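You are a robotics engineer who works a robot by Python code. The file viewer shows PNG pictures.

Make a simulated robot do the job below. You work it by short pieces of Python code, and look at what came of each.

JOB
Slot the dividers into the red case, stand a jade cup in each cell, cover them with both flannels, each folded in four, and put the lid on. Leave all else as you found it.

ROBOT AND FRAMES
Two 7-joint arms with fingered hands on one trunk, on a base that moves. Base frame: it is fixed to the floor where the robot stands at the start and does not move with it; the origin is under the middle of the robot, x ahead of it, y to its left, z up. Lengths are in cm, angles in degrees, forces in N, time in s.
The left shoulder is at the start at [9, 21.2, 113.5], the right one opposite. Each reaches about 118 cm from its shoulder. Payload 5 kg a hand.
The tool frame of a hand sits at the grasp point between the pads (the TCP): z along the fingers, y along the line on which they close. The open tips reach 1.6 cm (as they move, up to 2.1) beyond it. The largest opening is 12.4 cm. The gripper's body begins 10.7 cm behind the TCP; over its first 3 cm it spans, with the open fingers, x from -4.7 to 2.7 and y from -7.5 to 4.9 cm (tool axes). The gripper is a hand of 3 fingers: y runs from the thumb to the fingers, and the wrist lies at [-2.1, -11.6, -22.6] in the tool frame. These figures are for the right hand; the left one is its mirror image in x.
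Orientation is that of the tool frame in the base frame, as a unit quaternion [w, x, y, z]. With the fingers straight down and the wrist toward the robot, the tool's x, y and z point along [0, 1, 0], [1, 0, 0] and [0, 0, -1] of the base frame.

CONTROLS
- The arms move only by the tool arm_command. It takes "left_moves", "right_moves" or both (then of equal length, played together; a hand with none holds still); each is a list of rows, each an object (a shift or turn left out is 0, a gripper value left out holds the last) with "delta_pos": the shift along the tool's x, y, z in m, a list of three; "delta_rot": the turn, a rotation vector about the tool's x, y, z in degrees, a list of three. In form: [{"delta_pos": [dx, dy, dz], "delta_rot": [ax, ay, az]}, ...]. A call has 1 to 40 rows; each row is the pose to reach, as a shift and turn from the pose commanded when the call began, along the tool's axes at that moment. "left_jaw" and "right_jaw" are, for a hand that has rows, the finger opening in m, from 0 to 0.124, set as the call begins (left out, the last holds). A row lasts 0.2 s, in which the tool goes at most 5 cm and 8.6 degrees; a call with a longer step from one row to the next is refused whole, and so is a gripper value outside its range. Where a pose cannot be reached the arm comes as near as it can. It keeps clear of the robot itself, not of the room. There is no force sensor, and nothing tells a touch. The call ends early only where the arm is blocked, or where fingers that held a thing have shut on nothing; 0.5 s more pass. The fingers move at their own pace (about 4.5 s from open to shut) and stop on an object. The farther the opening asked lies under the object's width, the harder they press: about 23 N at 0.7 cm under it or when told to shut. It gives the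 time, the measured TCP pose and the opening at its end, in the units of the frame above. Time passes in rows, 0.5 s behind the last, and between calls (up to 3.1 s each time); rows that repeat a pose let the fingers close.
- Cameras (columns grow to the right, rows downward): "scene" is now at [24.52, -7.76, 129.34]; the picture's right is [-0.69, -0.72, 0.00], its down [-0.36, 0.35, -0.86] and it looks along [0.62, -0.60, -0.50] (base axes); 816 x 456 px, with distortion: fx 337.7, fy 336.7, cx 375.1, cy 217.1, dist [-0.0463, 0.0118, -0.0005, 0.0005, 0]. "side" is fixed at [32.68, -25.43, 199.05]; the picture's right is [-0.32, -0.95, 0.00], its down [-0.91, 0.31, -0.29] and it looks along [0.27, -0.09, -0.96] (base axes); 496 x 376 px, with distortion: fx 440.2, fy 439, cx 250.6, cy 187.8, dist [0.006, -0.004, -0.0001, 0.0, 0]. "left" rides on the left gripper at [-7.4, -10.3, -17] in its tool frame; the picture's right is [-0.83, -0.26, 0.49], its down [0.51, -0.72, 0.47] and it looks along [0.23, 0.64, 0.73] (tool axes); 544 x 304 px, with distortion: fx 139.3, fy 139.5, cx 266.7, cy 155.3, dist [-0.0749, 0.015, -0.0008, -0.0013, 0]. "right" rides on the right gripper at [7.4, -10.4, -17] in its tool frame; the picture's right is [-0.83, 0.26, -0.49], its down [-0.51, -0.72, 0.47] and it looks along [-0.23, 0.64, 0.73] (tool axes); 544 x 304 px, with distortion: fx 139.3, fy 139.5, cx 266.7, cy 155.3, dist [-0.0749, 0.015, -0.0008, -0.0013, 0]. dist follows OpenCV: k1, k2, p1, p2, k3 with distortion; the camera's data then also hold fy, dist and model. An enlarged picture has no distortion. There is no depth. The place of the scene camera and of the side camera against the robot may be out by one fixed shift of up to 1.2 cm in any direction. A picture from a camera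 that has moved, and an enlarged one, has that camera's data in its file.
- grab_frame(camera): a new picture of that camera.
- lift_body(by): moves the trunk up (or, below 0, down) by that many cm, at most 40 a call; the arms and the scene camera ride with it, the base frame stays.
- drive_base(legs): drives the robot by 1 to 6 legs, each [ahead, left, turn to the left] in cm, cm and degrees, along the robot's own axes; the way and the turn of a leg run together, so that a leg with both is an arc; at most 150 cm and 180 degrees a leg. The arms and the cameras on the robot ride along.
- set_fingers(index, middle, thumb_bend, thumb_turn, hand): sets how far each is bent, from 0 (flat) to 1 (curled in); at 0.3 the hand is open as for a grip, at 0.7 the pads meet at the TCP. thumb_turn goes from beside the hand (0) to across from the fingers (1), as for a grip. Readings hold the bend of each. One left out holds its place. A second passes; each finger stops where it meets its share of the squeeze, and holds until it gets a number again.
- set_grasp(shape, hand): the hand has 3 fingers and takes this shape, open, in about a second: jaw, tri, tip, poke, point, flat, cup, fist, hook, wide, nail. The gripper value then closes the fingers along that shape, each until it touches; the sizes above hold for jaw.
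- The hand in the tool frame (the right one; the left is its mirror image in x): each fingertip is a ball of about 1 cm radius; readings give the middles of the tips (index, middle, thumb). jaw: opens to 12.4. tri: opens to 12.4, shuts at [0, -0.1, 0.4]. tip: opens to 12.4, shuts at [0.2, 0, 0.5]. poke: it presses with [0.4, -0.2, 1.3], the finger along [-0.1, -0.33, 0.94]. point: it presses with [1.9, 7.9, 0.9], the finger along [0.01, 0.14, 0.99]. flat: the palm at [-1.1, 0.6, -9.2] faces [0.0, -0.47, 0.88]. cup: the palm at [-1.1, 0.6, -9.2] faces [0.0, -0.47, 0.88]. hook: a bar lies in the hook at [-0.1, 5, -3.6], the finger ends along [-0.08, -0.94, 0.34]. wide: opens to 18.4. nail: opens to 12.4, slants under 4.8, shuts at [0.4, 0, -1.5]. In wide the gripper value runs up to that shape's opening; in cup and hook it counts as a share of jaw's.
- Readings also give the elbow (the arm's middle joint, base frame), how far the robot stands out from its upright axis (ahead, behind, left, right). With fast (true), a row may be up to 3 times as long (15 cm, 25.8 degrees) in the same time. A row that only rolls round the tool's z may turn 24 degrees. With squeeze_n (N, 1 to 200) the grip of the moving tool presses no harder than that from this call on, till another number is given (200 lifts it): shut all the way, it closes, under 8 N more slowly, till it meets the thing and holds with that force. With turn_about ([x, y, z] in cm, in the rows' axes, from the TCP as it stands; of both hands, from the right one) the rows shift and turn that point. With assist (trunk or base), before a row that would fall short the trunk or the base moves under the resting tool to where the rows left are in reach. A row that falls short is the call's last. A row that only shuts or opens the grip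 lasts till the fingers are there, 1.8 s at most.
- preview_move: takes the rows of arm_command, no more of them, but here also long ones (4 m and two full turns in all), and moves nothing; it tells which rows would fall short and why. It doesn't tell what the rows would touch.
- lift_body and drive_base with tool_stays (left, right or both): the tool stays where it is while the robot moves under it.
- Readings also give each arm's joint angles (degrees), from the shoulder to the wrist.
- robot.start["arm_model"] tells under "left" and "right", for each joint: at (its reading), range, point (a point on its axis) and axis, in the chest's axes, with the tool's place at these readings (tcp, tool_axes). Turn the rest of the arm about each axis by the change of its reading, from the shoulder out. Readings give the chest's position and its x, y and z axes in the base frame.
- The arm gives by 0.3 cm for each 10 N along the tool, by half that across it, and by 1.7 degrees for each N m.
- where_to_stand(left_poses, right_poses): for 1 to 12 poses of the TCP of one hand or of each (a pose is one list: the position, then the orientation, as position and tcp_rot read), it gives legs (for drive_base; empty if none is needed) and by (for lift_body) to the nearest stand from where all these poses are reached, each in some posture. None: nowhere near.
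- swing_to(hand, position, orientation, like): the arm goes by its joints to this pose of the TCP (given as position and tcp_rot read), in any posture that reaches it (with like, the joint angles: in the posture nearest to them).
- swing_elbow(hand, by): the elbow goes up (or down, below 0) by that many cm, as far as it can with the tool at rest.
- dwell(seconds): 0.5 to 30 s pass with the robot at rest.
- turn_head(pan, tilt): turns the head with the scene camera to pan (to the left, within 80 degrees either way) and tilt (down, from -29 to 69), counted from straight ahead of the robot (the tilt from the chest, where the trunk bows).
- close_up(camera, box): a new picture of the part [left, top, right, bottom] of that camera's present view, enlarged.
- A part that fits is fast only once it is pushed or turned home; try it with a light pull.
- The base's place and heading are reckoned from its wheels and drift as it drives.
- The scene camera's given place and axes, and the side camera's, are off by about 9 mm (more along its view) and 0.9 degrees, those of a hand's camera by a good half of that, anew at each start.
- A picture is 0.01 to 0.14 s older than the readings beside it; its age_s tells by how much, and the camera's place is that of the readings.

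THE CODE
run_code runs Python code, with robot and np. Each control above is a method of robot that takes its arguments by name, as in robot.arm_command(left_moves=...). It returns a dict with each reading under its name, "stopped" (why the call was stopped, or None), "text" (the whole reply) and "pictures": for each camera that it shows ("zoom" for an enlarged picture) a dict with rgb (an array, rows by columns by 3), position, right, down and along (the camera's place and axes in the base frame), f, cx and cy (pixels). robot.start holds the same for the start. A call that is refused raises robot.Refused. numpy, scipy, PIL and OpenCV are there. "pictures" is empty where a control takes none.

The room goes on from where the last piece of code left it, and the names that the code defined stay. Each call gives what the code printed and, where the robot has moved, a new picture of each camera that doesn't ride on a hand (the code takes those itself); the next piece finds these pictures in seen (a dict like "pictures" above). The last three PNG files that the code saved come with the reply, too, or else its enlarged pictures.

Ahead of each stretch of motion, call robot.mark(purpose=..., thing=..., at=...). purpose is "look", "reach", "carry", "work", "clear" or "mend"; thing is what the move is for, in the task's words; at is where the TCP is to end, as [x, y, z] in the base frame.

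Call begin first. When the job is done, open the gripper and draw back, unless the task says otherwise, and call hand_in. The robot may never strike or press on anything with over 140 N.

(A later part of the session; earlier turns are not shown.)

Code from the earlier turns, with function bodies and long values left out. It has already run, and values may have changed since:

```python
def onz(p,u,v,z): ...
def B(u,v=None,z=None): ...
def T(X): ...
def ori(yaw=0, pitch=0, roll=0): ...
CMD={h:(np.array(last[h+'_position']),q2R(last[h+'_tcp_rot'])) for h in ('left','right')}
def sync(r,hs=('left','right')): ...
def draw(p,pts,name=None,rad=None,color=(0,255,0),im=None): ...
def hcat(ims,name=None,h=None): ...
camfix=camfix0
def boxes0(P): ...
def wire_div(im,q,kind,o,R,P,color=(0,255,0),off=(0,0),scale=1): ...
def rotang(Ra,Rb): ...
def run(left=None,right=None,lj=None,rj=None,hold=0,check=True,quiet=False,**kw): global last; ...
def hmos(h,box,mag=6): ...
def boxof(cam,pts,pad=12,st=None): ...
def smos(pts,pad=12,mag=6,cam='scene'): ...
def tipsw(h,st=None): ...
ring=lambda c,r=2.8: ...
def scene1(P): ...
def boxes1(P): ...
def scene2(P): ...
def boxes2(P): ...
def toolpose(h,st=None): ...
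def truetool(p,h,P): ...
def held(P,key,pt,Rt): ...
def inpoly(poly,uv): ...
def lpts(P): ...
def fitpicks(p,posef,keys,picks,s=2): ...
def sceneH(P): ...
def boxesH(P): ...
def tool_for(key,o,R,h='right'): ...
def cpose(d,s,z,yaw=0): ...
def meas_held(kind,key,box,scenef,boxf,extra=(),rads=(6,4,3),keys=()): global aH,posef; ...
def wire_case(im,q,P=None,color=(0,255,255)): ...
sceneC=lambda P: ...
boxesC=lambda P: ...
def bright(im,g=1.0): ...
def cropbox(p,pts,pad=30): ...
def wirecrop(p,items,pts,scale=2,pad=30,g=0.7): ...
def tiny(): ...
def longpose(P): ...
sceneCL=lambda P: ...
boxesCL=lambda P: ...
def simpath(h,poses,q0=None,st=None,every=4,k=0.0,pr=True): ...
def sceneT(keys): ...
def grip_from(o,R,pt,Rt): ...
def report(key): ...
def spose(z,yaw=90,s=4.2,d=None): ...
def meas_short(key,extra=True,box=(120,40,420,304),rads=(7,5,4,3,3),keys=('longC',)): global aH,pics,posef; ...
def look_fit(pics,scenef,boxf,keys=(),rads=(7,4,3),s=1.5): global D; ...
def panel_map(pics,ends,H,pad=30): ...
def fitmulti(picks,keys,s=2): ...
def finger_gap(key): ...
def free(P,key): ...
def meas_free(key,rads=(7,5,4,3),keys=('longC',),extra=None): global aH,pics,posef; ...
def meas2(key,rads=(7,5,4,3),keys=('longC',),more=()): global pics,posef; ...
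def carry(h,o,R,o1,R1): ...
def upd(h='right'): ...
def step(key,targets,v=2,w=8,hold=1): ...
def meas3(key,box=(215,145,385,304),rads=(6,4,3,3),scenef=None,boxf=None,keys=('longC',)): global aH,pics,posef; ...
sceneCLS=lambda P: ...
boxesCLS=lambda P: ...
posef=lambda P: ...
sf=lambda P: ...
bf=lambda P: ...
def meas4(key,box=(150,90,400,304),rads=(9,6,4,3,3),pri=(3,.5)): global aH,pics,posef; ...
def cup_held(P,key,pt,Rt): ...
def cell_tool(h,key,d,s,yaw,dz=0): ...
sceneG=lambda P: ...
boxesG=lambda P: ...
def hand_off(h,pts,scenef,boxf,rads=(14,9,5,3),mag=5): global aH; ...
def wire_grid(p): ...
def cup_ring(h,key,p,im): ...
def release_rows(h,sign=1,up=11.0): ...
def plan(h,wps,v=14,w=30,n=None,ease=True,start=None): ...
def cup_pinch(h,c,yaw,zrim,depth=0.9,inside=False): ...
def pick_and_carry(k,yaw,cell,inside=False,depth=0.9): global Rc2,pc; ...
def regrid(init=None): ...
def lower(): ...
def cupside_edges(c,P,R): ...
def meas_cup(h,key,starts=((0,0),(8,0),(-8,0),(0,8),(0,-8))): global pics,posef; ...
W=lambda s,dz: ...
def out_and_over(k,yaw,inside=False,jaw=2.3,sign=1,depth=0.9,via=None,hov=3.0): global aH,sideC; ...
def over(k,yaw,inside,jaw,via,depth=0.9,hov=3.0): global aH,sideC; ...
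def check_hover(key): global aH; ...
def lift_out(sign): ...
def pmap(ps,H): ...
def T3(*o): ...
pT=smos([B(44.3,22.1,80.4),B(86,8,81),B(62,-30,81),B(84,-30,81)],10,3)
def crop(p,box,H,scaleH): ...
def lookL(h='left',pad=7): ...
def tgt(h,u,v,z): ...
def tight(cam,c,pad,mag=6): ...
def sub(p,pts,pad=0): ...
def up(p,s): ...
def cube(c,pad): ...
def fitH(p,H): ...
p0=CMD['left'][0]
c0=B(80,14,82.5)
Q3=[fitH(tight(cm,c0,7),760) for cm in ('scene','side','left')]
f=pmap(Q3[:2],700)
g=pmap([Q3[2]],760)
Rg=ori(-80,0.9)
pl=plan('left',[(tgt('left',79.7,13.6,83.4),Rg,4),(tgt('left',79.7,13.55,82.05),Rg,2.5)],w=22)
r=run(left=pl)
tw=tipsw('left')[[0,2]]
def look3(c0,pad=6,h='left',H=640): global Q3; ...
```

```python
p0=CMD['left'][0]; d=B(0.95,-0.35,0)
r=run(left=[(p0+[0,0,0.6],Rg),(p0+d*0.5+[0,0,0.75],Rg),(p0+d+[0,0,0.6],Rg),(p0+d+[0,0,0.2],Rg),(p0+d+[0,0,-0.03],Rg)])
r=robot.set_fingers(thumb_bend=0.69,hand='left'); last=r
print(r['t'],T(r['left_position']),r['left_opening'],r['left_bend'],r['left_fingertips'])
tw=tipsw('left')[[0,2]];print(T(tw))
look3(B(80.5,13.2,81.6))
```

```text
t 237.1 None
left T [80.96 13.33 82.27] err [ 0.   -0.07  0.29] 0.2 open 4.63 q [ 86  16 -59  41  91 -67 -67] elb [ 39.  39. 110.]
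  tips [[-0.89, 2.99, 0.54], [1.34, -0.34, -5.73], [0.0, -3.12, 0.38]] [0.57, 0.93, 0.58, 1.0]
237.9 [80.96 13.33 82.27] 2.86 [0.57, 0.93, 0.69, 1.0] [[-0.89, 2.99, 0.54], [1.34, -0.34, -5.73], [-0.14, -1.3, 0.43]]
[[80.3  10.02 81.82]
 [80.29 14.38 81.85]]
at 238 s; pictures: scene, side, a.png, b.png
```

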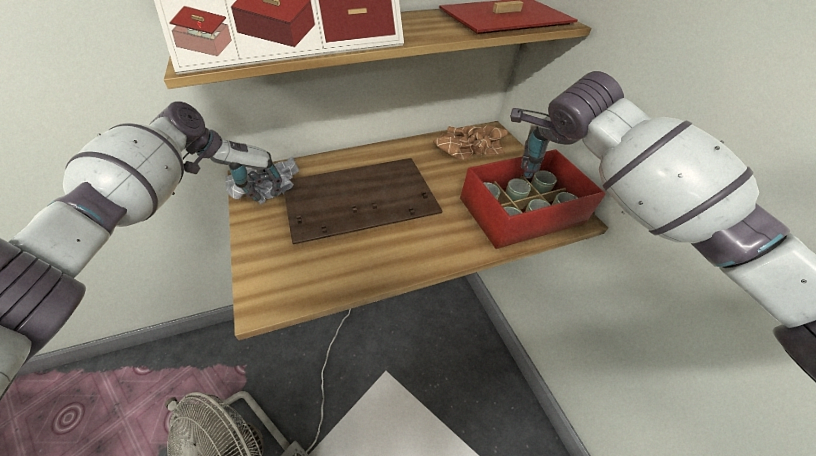

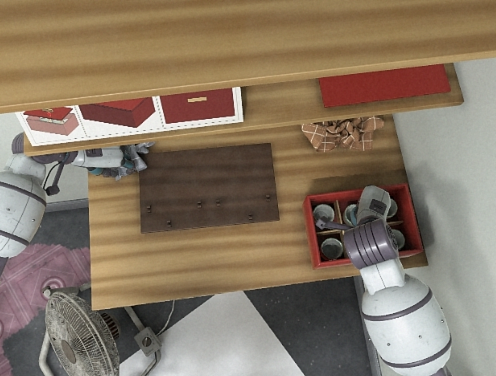

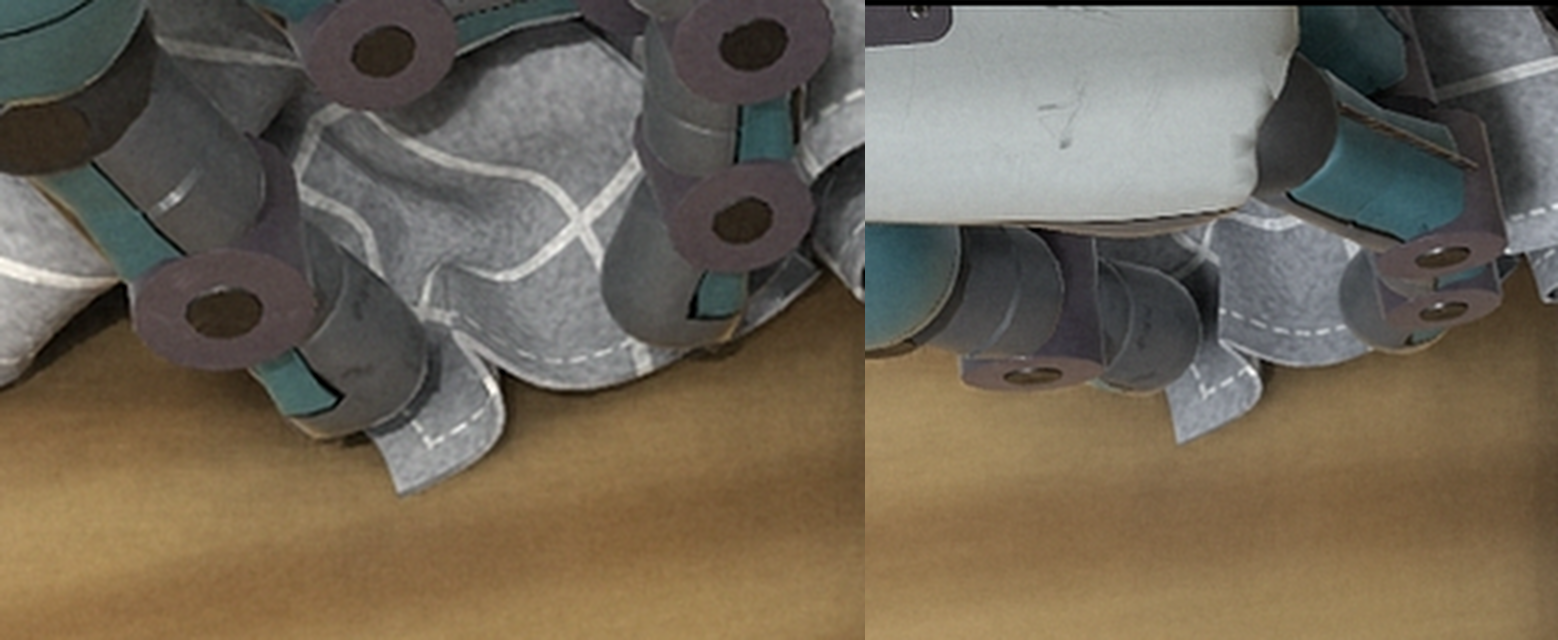

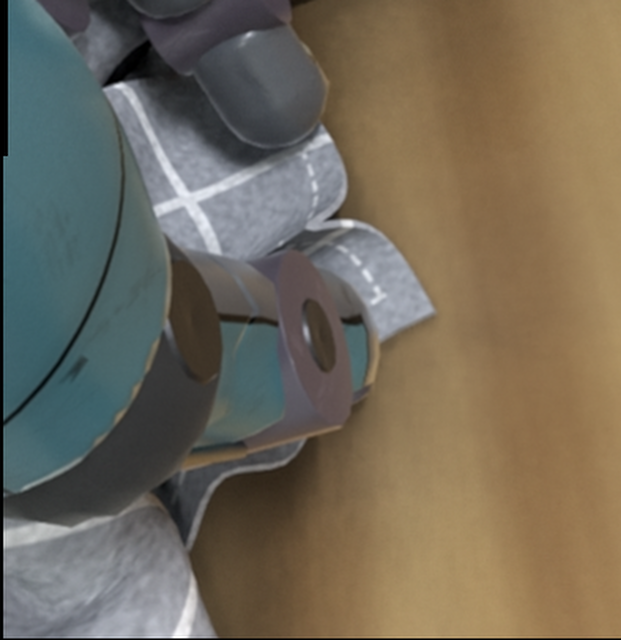

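```python
r=robot.set_fingers(index=0.8,hand='left'); last=r
print(r['t'],T(r['left_position']),r['left_opening'],r['left_bend'],r['left_fingertips'])
tw=tipsw('left')[[0,2]];print(T(tw))
look3(B(80.5,13.2,81.6))
```

```text
239.2 [80.96 13.33 82.25] 0.59 [0.75, 0.93, 0.7, 1.0] [[-0.78, -0.05, -0.48], [1.34, -0.34, -5.73], [-0.02, -1.73, 0.49]]
[[79.88 13.05 82.77]
 [80.33 14.82 81.78]]
at 240 s; pictures: scene, side, a.png, b.png
```

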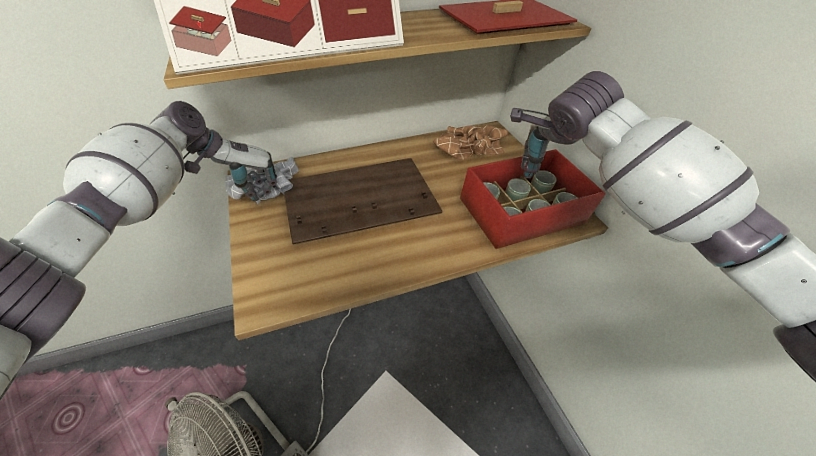

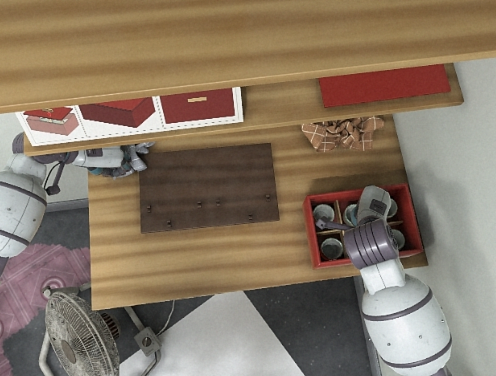

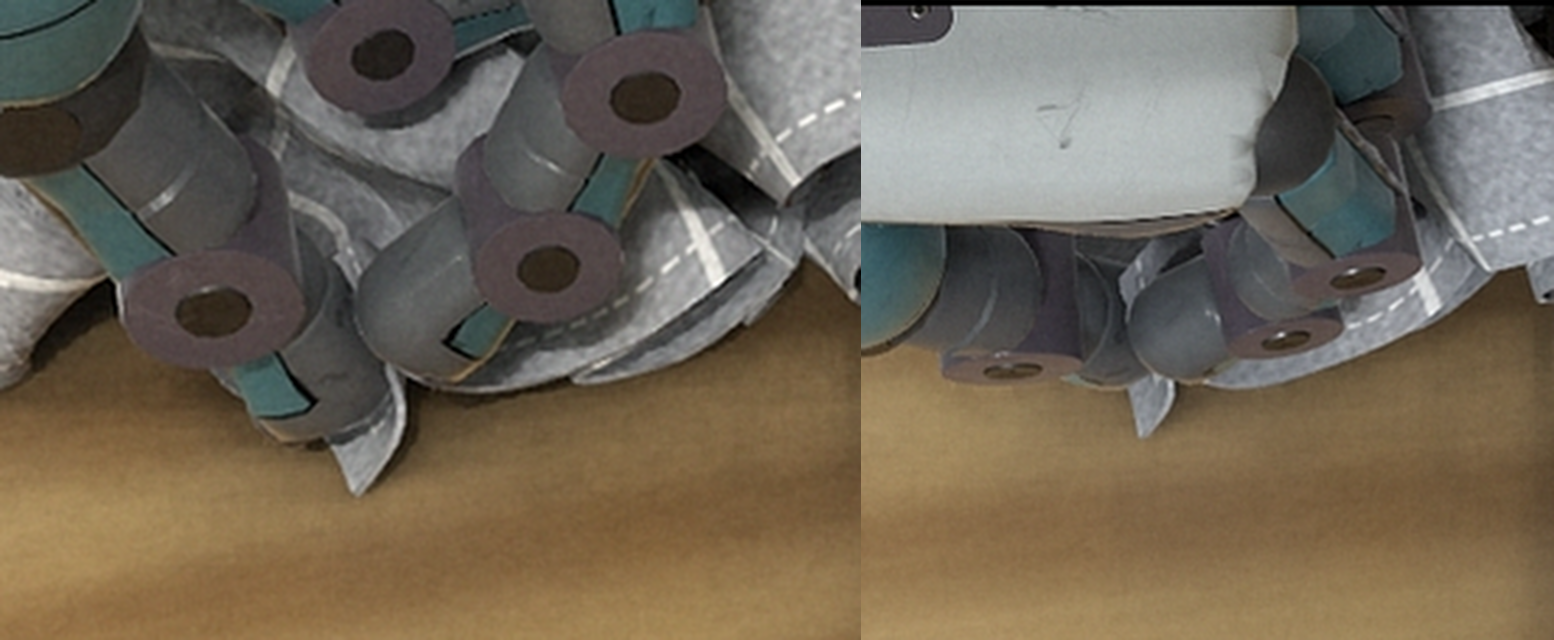

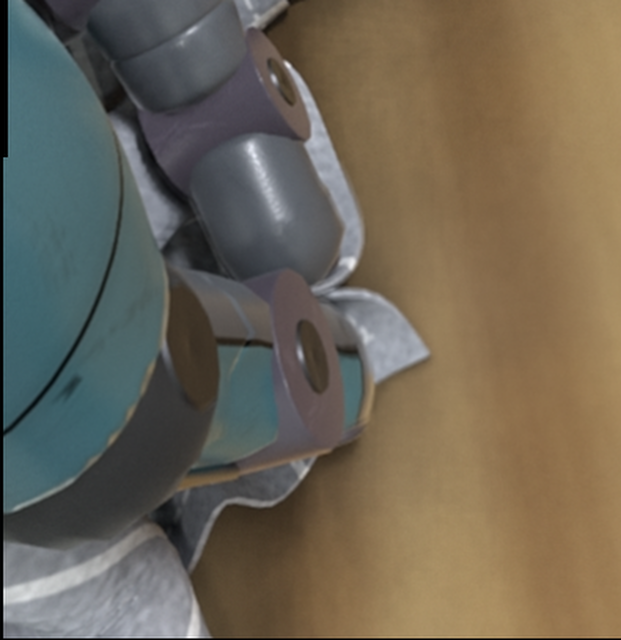

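```python
robot.mark(purpose='work',thing='grey flannel',at=[float(x) for x in B(63,28,89)])
p0=CMD['left'][0]
pl=plan('left',[(p0+B(-0.2,0.2,1.5),Rg,4),(p0+B(-1.5,1.5,4),Rg,5)],w=22)
r=run(left=pl)
look3(B(80,14,83.5),7)
```

```text
t 242.1 None
left T [79.48 14.96 85.99] err [0.02 0.06 0.01] 0.2 open 0.81 q [ 86  21 -60  51  92 -68 -61] elb [ 38.  43. 111.]
  tips [[-0.76, -0.57, -1.19], [1.34, -0.34, -5.73], [0.11, -1.98, 0.55]] [0.77, 0.93, 0.69, 1.0]
at 242 s; pictures: scene, side, a.png, b.png
```

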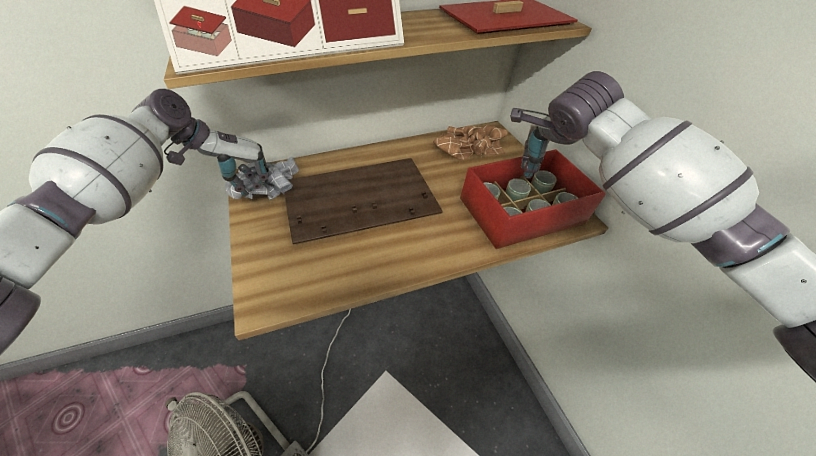

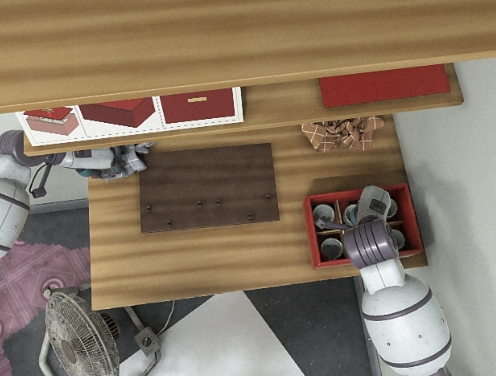

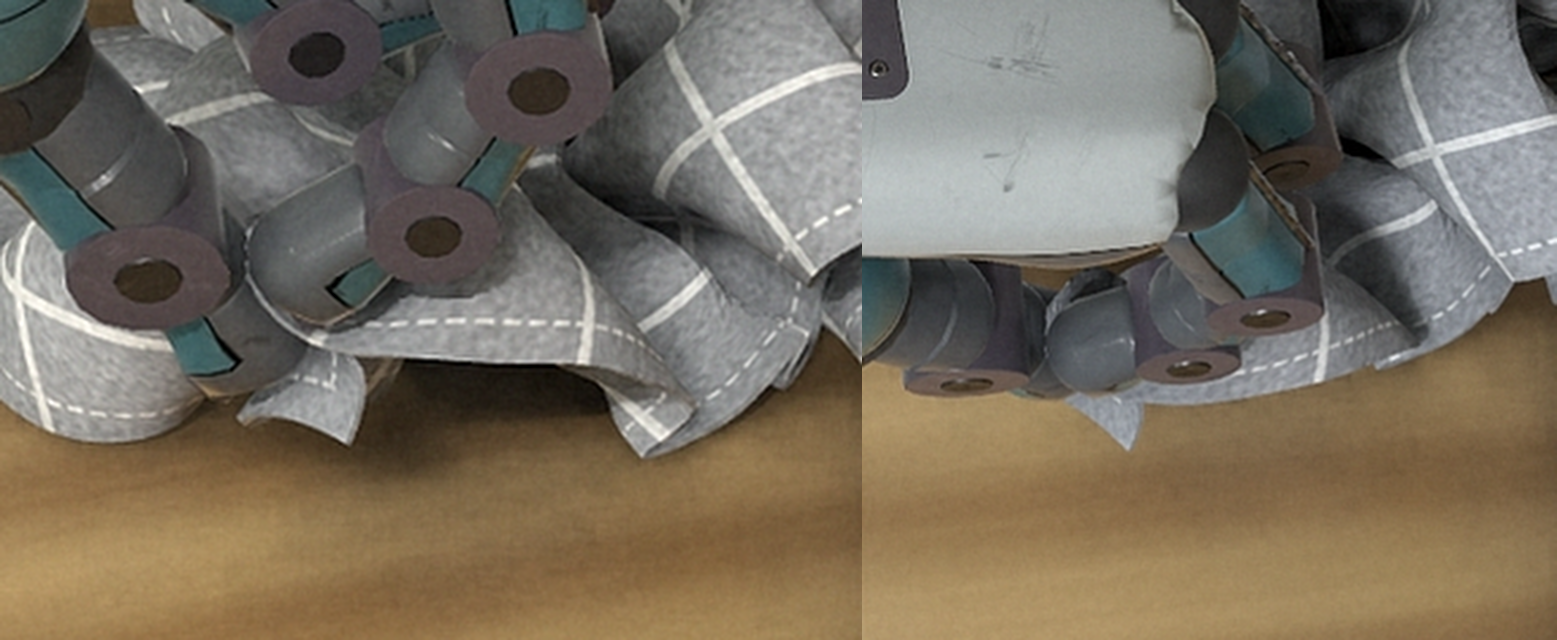

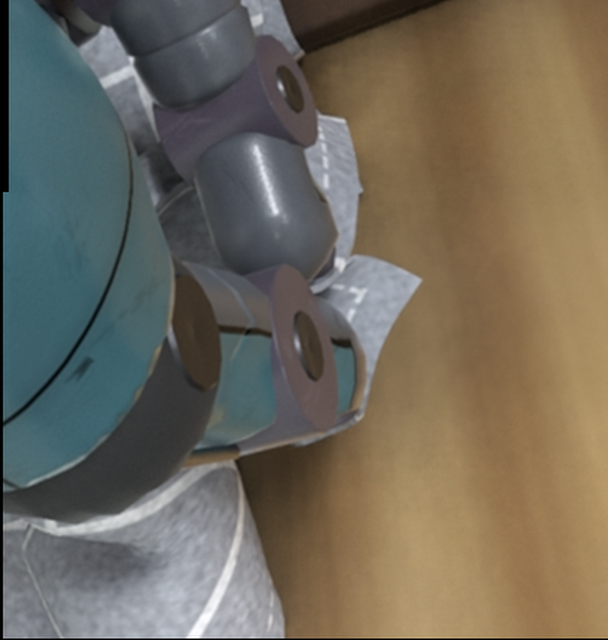

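```python
sync(last,['right'])
plL=plan('left',[(B(75,19.5,88.3),ori(-70)),(B(66,27,89.5),ori(-55))],v=6.5,w=20)
plR=plan('right',[(B(58,-46,96.5),ori(-34),10),(B(59,-33,96),ori(-12),16),(B(62,-12,91),ori(25),16)],w=30)
n=max(len(plL),len(plR)); print(len(plL),len(plR))
plL=plan('left',[(B(75,19.5,88.3),ori(-70)),(B(66,27,89.5),ori(-55))],v=6.5,w=20,n=n)
plR=plan('right',[(B(58,-46,96.5),ori(-34),10),(B(59,-33,96),ori(-12),16),(B(62,-12,91),ori(25),16)],w=30,n=n)
o=simpath('left',plL,every=4);o=simpath('right',plR,every=2)
o=simpath('right',plan('right',[(B(75,11,82),ori(55))],start=plR[-1]),q0=o[-1][0],every=4)
```

```text
17 16
   3 [77. 17. 87.] [ 84  27 -61  62  89 -66 -51] m 49 e 0.0 elb [ 36.  48. 110.] wr [ 76.  29. 110.]
   7 [74. 21. 89.] [ 82  35 -61  75  86 -63 -39] m 52 e 0.0 elb [ 33.  54. 110.] wr [ 71.  32. 111.]
   11 [70. 24. 89.] [ 79  43 -60  86  82 -60 -28] m 55 e 0.0 elb [ 29.  59. 111.] wr [ 66.  35. 112.]
   15 [66. 27. 89.] [ 76  49 -60  94  79 -58 -19] m 50 e 0.0 elb [ 25.  63. 111.] wr [ 61.  38. 112.]
   16 [66. 27. 89.] [ 76  49 -60  94  78 -57 -18] m 50 e 0.0 elb [ 25.  63. 111.] wr [ 61.  38. 112.]
   1 [ 58. -48.  95.] [ 41  58 -11 105  33 -84  52] m 31 e 0.0 elb [  6. -53. 106.] wr [ 47. -43. 117.]
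   3 [ 58. -45.  96.] [ 42  58 -12 108  35 -85  49] m 30 e 0.0 elb [  6. -53. 106.] wr [ 47. -41. 119.]
   5 [ 58. -40.  96.] [ 43  57 -14 111  37 -83  44] m 32 e 0.0 elb [  7. -52. 106.] wr [ 47. -37. 119.]
   7 [ 59. -33.  96.] [ 46  54 -18 113  38 -82  39] m 31 e 0.0 elb [  9. -51. 104.] wr [ 47. -33. 119.]
   9 [ 60. -28.  95.] [ 49  51 -22 113  40 -81  33] m 31 e 0.0 elb [ 11. -49. 103.] wr [ 48. -29. 118.]
   11 [ 60. -22.  94.] [ 51  48 -26 113  42 -79  27] m 31 e 0.0 elb [ 13. -47. 102.] wr [ 49. -26. 117.]
   13 [ 61. -16.  93.] [ 54  44 -30 111  44 -77  19] m 33 e 0.0 elb [ 16. -45. 101.] wr [ 51. -22. 115.]
   15 [ 62. -12.  91.] [ 55  41 -33 109  46 -75  14] m 35 e 0.0 elb [ 17. -43. 100.] wr [ 52. -19. 114.]
   16 [ 62. -12.  91.] [ 55  41 -33 108  46 -75  13] m 36 e 0.0 elb [ 18. -43. 100.] wr [ 52. -19. 114.]
   3 [65. -6. 89.] [ 60  34 -38 101  47 -72   5] m 43 e 0.0 elb [ 22. -38.  99.] wr [ 57. -14. 111.]
   7 [70.  3. 85.] [ 65  24 -43  86  50 -68  -8] m 47 e 0.0 elb [ 27. -31.  99.] wr [ 64.  -7. 108.]
   11 [75. 11. 82.] [ 71  15 -47  70  56 -64 -22] m 38 e 0.0 elb [ 32. -23. 101.] wr [ 70.  -0. 105.]
   12 [75. 11. 82.] [ 71  14 -47  69  56 -64 -23] m 37 e 0.0 elb [ 32. -22. 101.] wr [ 70.   0. 105.]
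at 242 s; pictures: none, as the robot has not moved
```

```python
r=run(left=plL,right=plR,rj=4.0,squeeze_n=200)
area=[B(64,30,90),B(95,22,81),B(95,-2,81),B(70,0,81),B(64,26,75)]
A1=smos(area,8,6);A2=smos(area,8,6,'side')
hcat([A1['rgb']],'a.png',900);hcat([A2['rgb']],'b.png',800)
```

```text
t 246.0 None
left T [66.08 27.   89.48] err [ 0.08 -0.   -0.02] 0.2 open 0.81 q [ 75  49 -59  94  79 -58 -19] elb [ 25.  63. 111.]
  tips [[-0.8, -0.69, -1.14], [1.34, -0.34, -5.73], [0.11, -1.98, 0.55]] [0.77, 0.93, 0.69, 1.0]
right T [ 62.04 -12.06  91.04] err [ 0.04 -0.06  0.04] 0.3 open 4.06 q [ 55  40 -33 108  46 -75  13] elb [ 18. -42. 100.]
  tips [[0.82, 3.03, 0.51], [-1.45, 2.94, 0.48], [-0.02, -3.08, 0.34]] [0.57, 0.57, 0.57, 1.0]
at 246 s; pictures: scene, side, a.png, b.png
```

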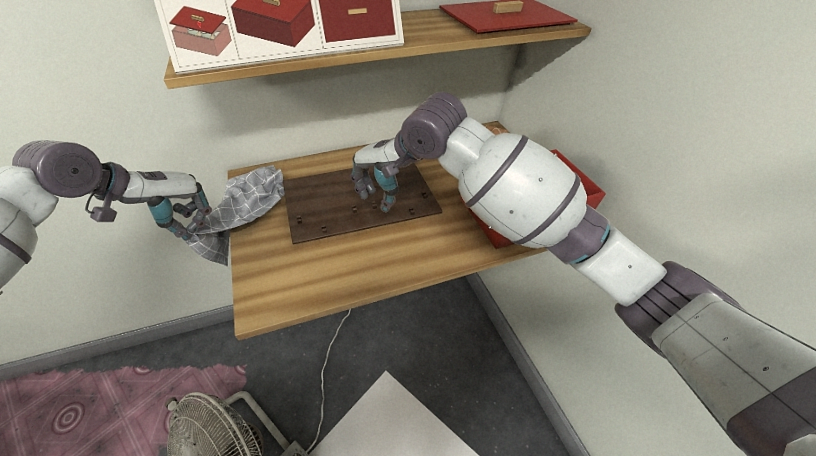

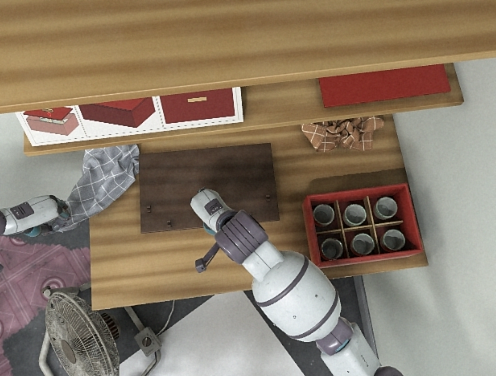

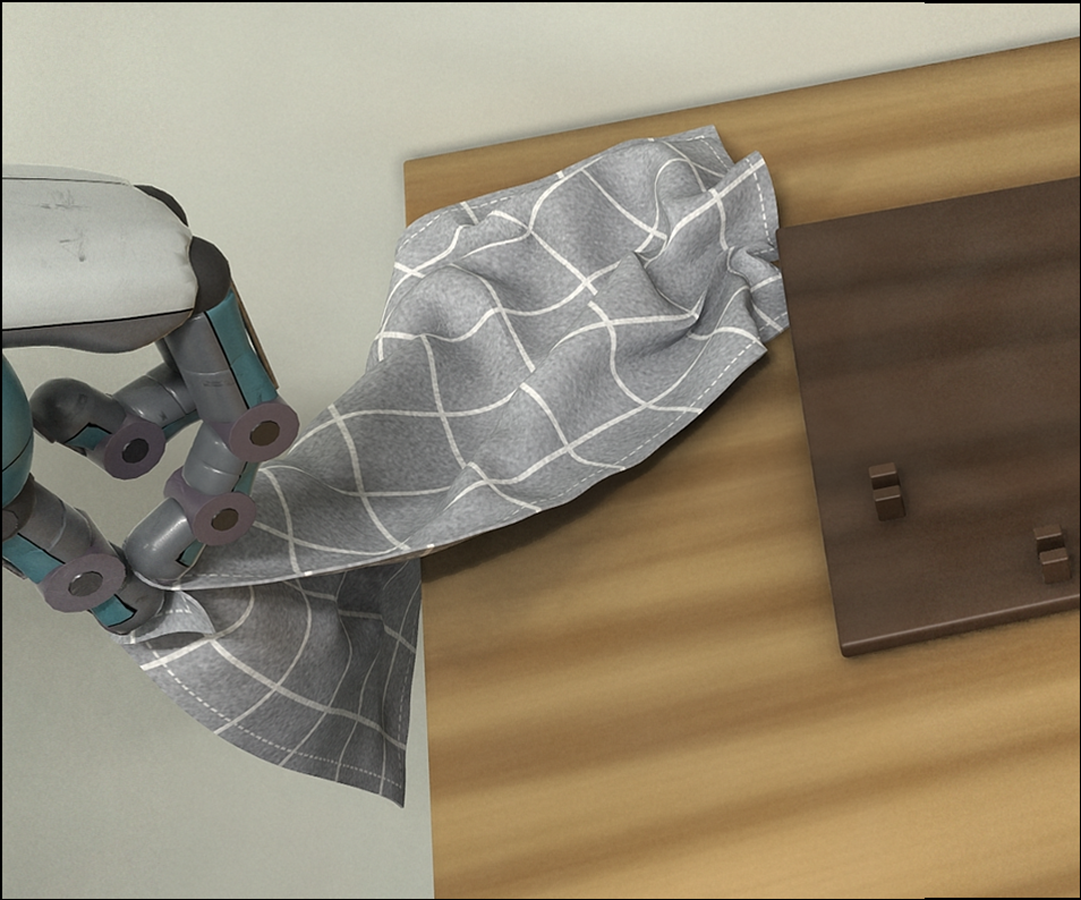

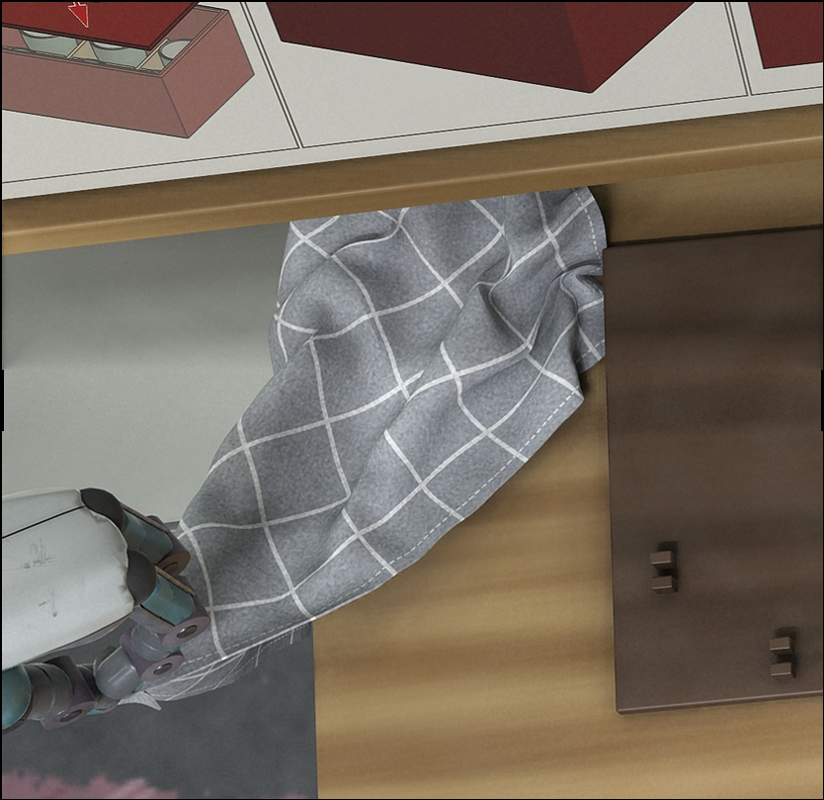

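```python
f=pmap([A1],900); g=pmap([A2],800)
E=[((308,573),(222,657)),((431,549),(312,620)),((540,510),(393,573)),((623,468),(462,519)),((699,412),(525,460)),((766,350),(582,398)),((785,328),(600,356))]
X=[T3(f(*a_),g(*b_)) for a_,b_ in E]
for x in X: print(x)
print([round(float(np.linalg.norm(a_[0]-b_[0])),2) for a_,b_ in zip(X,X[1:])])
E=[((431,549),(312,620)),((404,548),(293,595)),((364,494),(265,523)),((345,421),(247,446))]
X=[T3(f(*a_),g(*b_)) for a_,b_ in E]
for x in X: print(x)
print([round(float(np.linalg.norm(a_[0]-b_[0])),2) for a_,b_ in zip(X,X[1:])])
c0=B(83,9,81)
Q3=[fitH(tight(cm,c0,6),620) for cm in ('scene','side','right')]
hcat([p['rgb'] for p in Q3[:2]],'a.png');hcat([Q3[2]['rgb']],'b.png')
```

```text
(array([66.13, 23.84, 87.06]), [0.03, 0.03])
(array([67.77, 20.47, 85.25]), [0.02, 0.02])
(array([69.86, 17.16, 83.89]), [0.05, 0.05])
(array([72.45, 14.36, 82.49]), [0.0, 0.0])
(array([75.12, 11.45, 81.91]), [0.0, 0.0])
(array([77.88,  8.61, 81.81]), [0.02, 0.02])
(array([80.29,  7.84, 80.6 ]), [0.08, 0.08])
[4.16, 4.15, 4.06, 4.0, 3.95, 2.8]
(array([67.77, 20.47, 85.25]), [0.02, 0.02])
(array([69.39, 21.72, 83.96]), [0.03, 0.03])
(array([73.19, 23.18, 83.24]), [0.01, 0.01])
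(array([76.93, 23.77, 83.51]), [0.06, 0.06])
[2.42, 4.13, 3.79]
at 246 s; pictures: a.png, b.png
```

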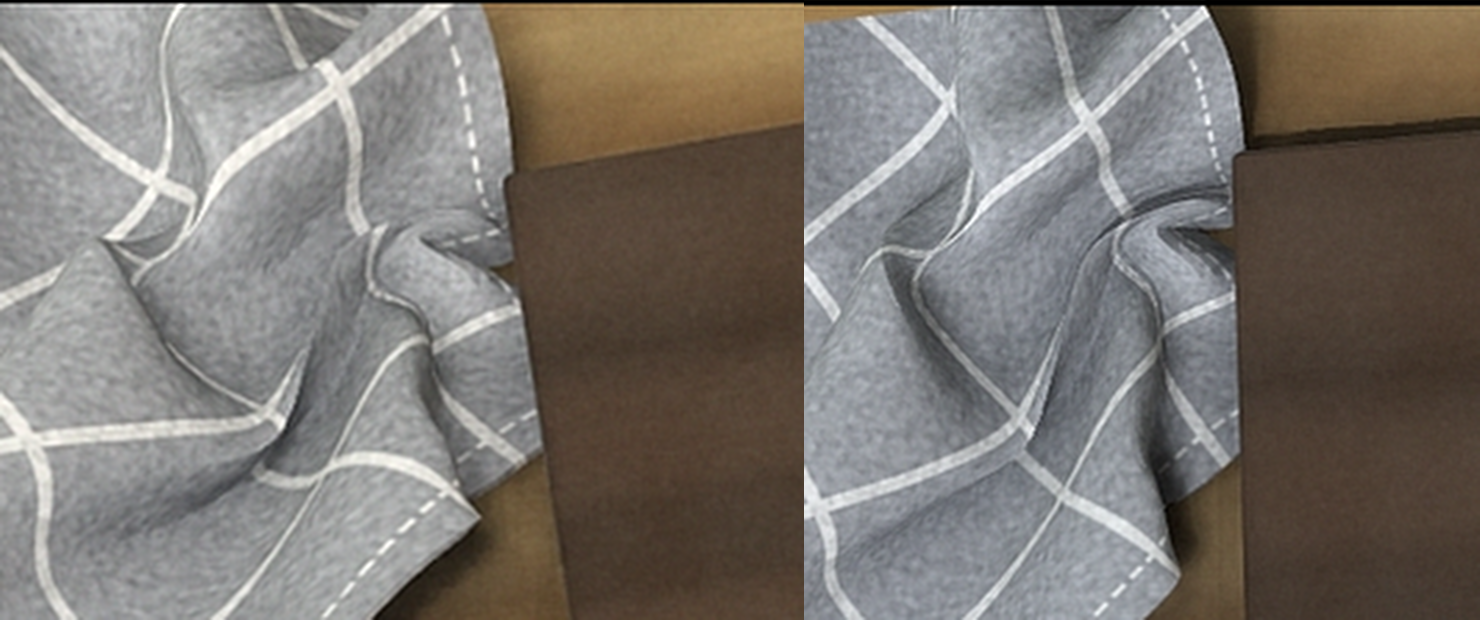

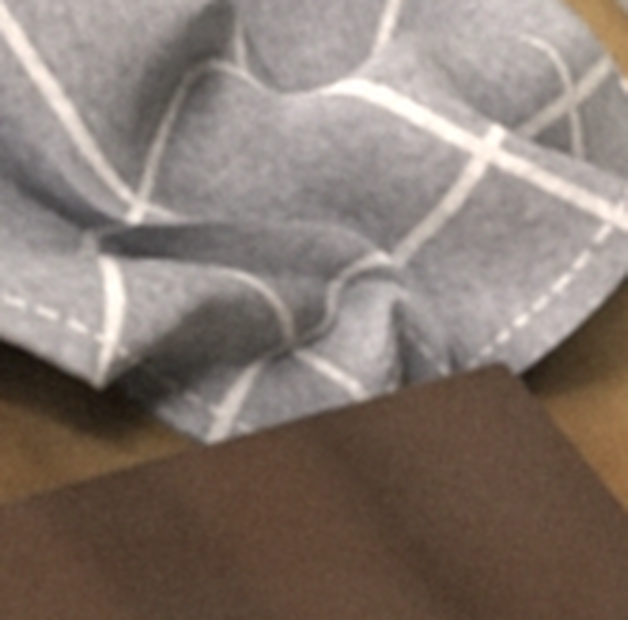

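```python
c0=B(74,24,77)
Q3=[fitH(tight(cm,c0,13),800) for cm in ('scene','left')]
hcat([bright(Q3[0]['rgb'],0.7)],'a.png',1000);hcat([Q3[1]['rgb']],'b.png')
q=tight('right',B(78,17,83),16);hcat([q['rgb']],'c.png',800)
```

```text
at 246 s; pictures: a.png, b.png, c.png
```

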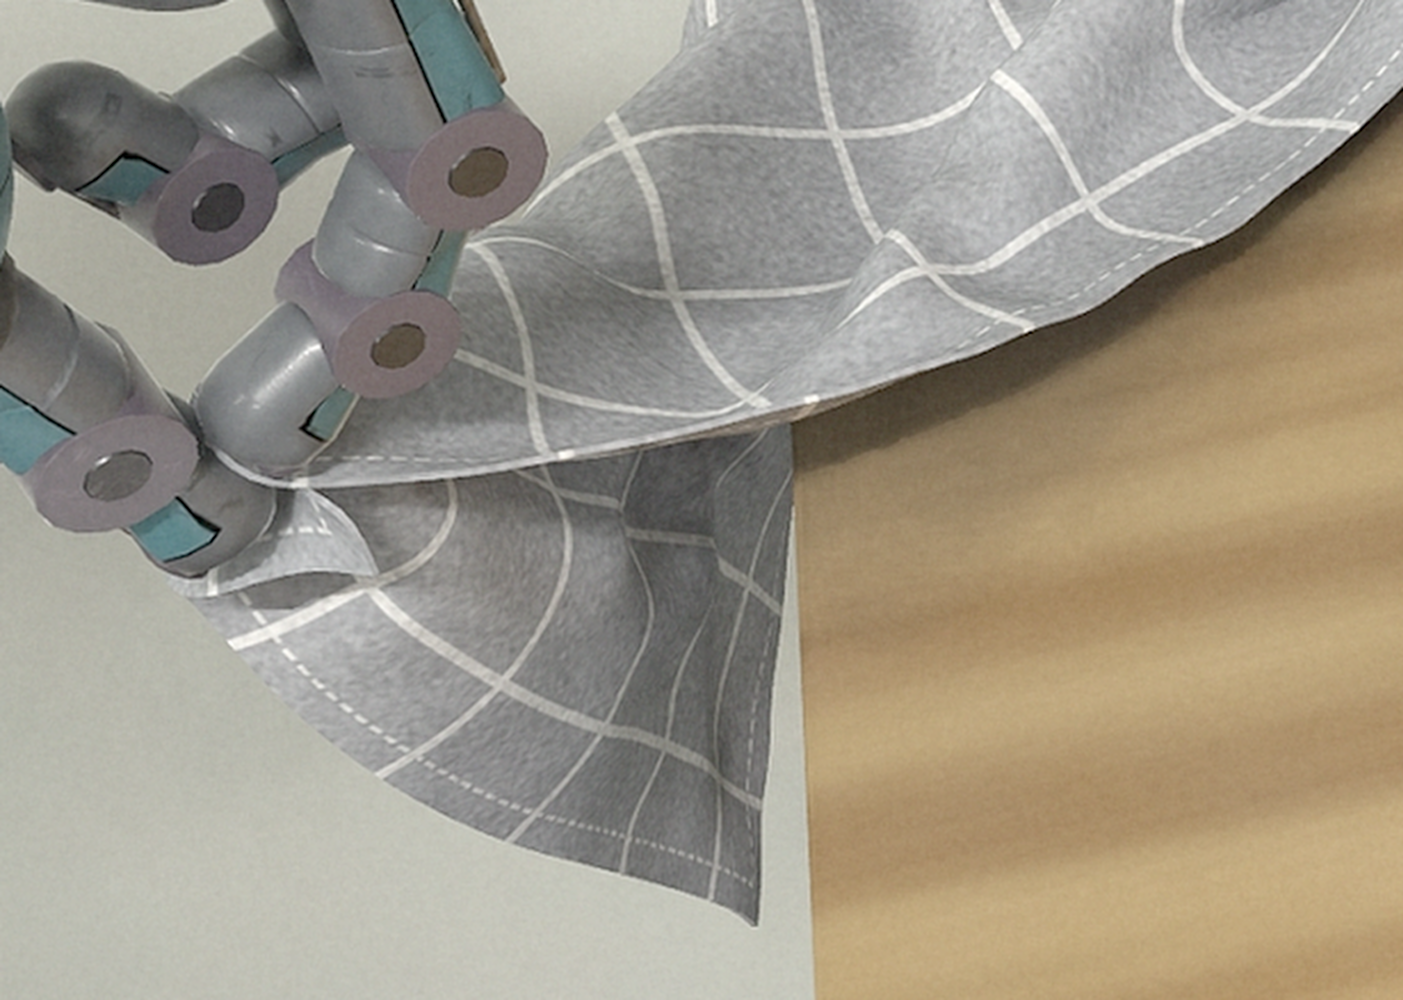

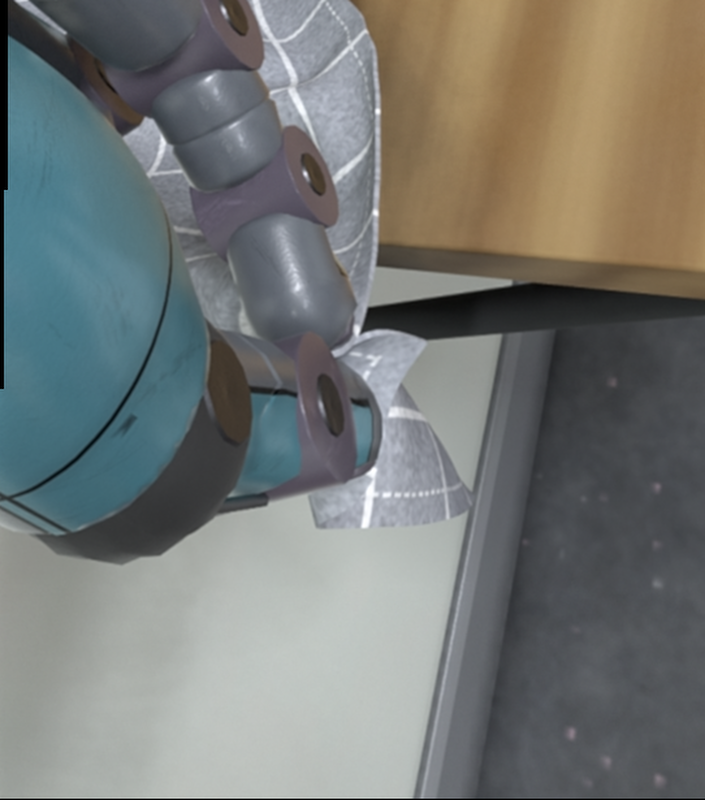

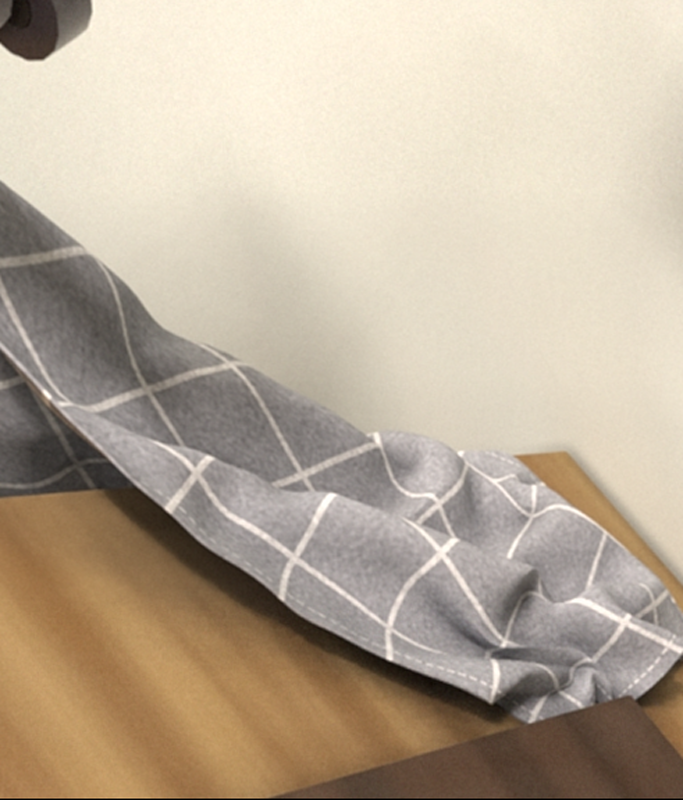

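```python
robot.mark(purpose='work',thing='grey flannel',at=[float(x) for x in B(52,27,88)])
pl=plan('left',[(B(56.5,27,88.6),ori(-48))],v=5,w=20)
r=run(left=pl)
area=[B(52,30,90),B(95,22,81),B(92,2,81),B(62,2,81),B(64,26,75)]
A1=smos(area,8,6);A2=smos(area,8,6,'side')
traypts=[B(63.2,8.0,81.28),B(61.9,-29.4,81.28),B(83.8,-30.2,81.28),B(86.2,6.8,81.28)]
hcat([draw(camfix(A1),traypts)],'a.png',900);hcat([draw(camfix(A2),traypts)],'b.png',800)
```

```text
t 249.0 None
left T [56.53 27.02 88.65] err [0.03 0.02 0.05] 0.3 open 0.81 q [ 69  58 -59 112  67 -54   1] elb [ 19.  68. 112.]
  tips [[-0.8, -0.69, -1.14], [1.34, -0.34, -5.73], [0.11, -1.98, 0.55]] [0.77, 0.93, 0.69, 1.0]
at 250 s; pictures: scene, side, a.png, b.png
```

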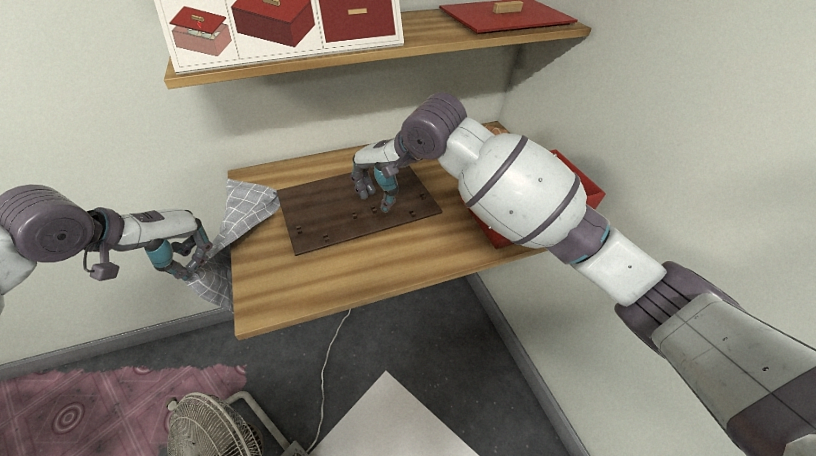

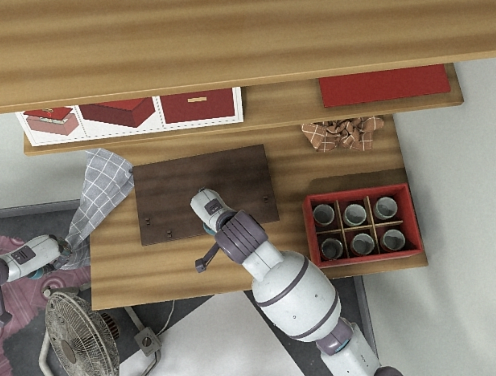

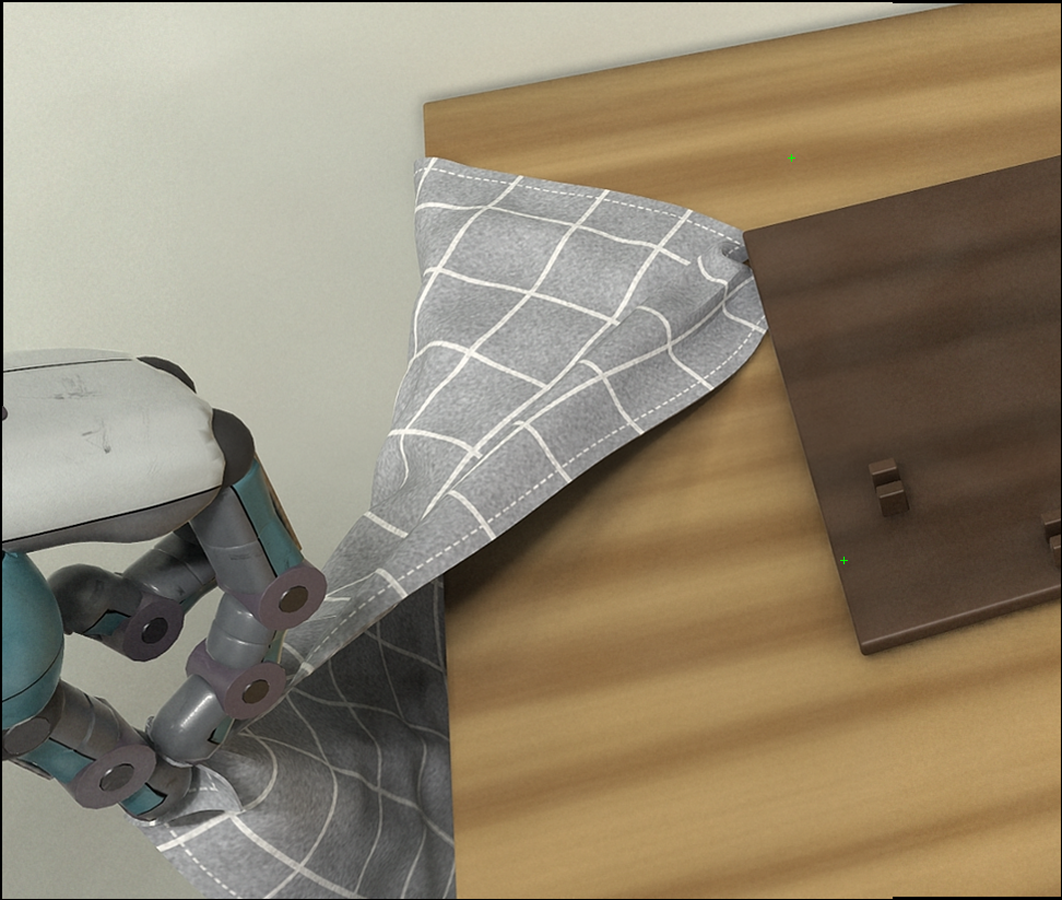

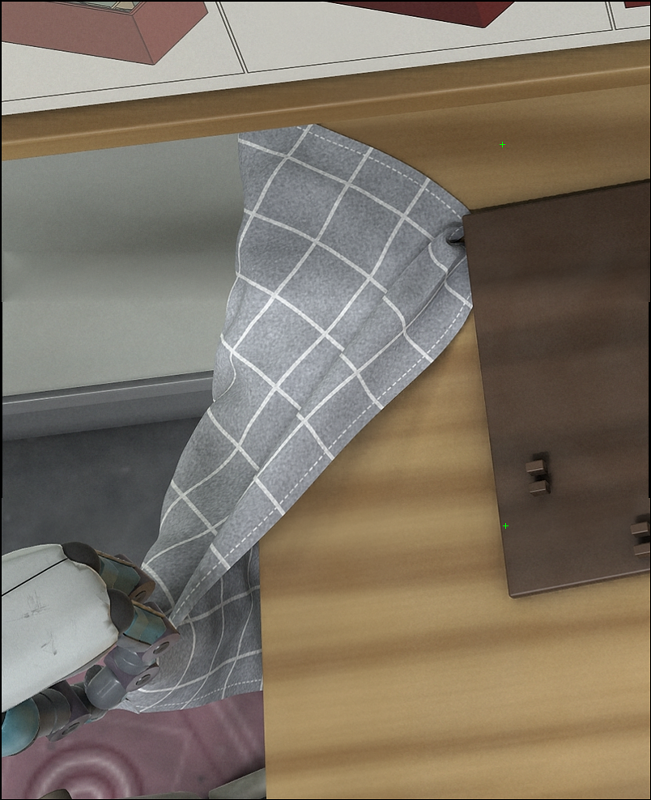

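```python
tp=[B(58,8,81),B(61,-30,81),B(84,-30,81),B(83,12,81)]
S1=smos(tp,8,4);S2=smos(tp,8,4,'side')
hcat([draw(camfix(S1),traypts)],'a.png',800);hcat([draw(camfix(S2),traypts)],'b.png',800)
# the tray before it moved
print(T(onz(camfix(pT),208,278,81.28)),T(onz(camfix(pT),649,185,81.28)),T(onz(camfix(pT),555,29,81.28)))
```

```text
[62.77  7.91 81.28] [ 61.41 -29.82  81.28] [ 84.15 -30.34  81.28]
at 250 s; pictures: a.png, b.png
```

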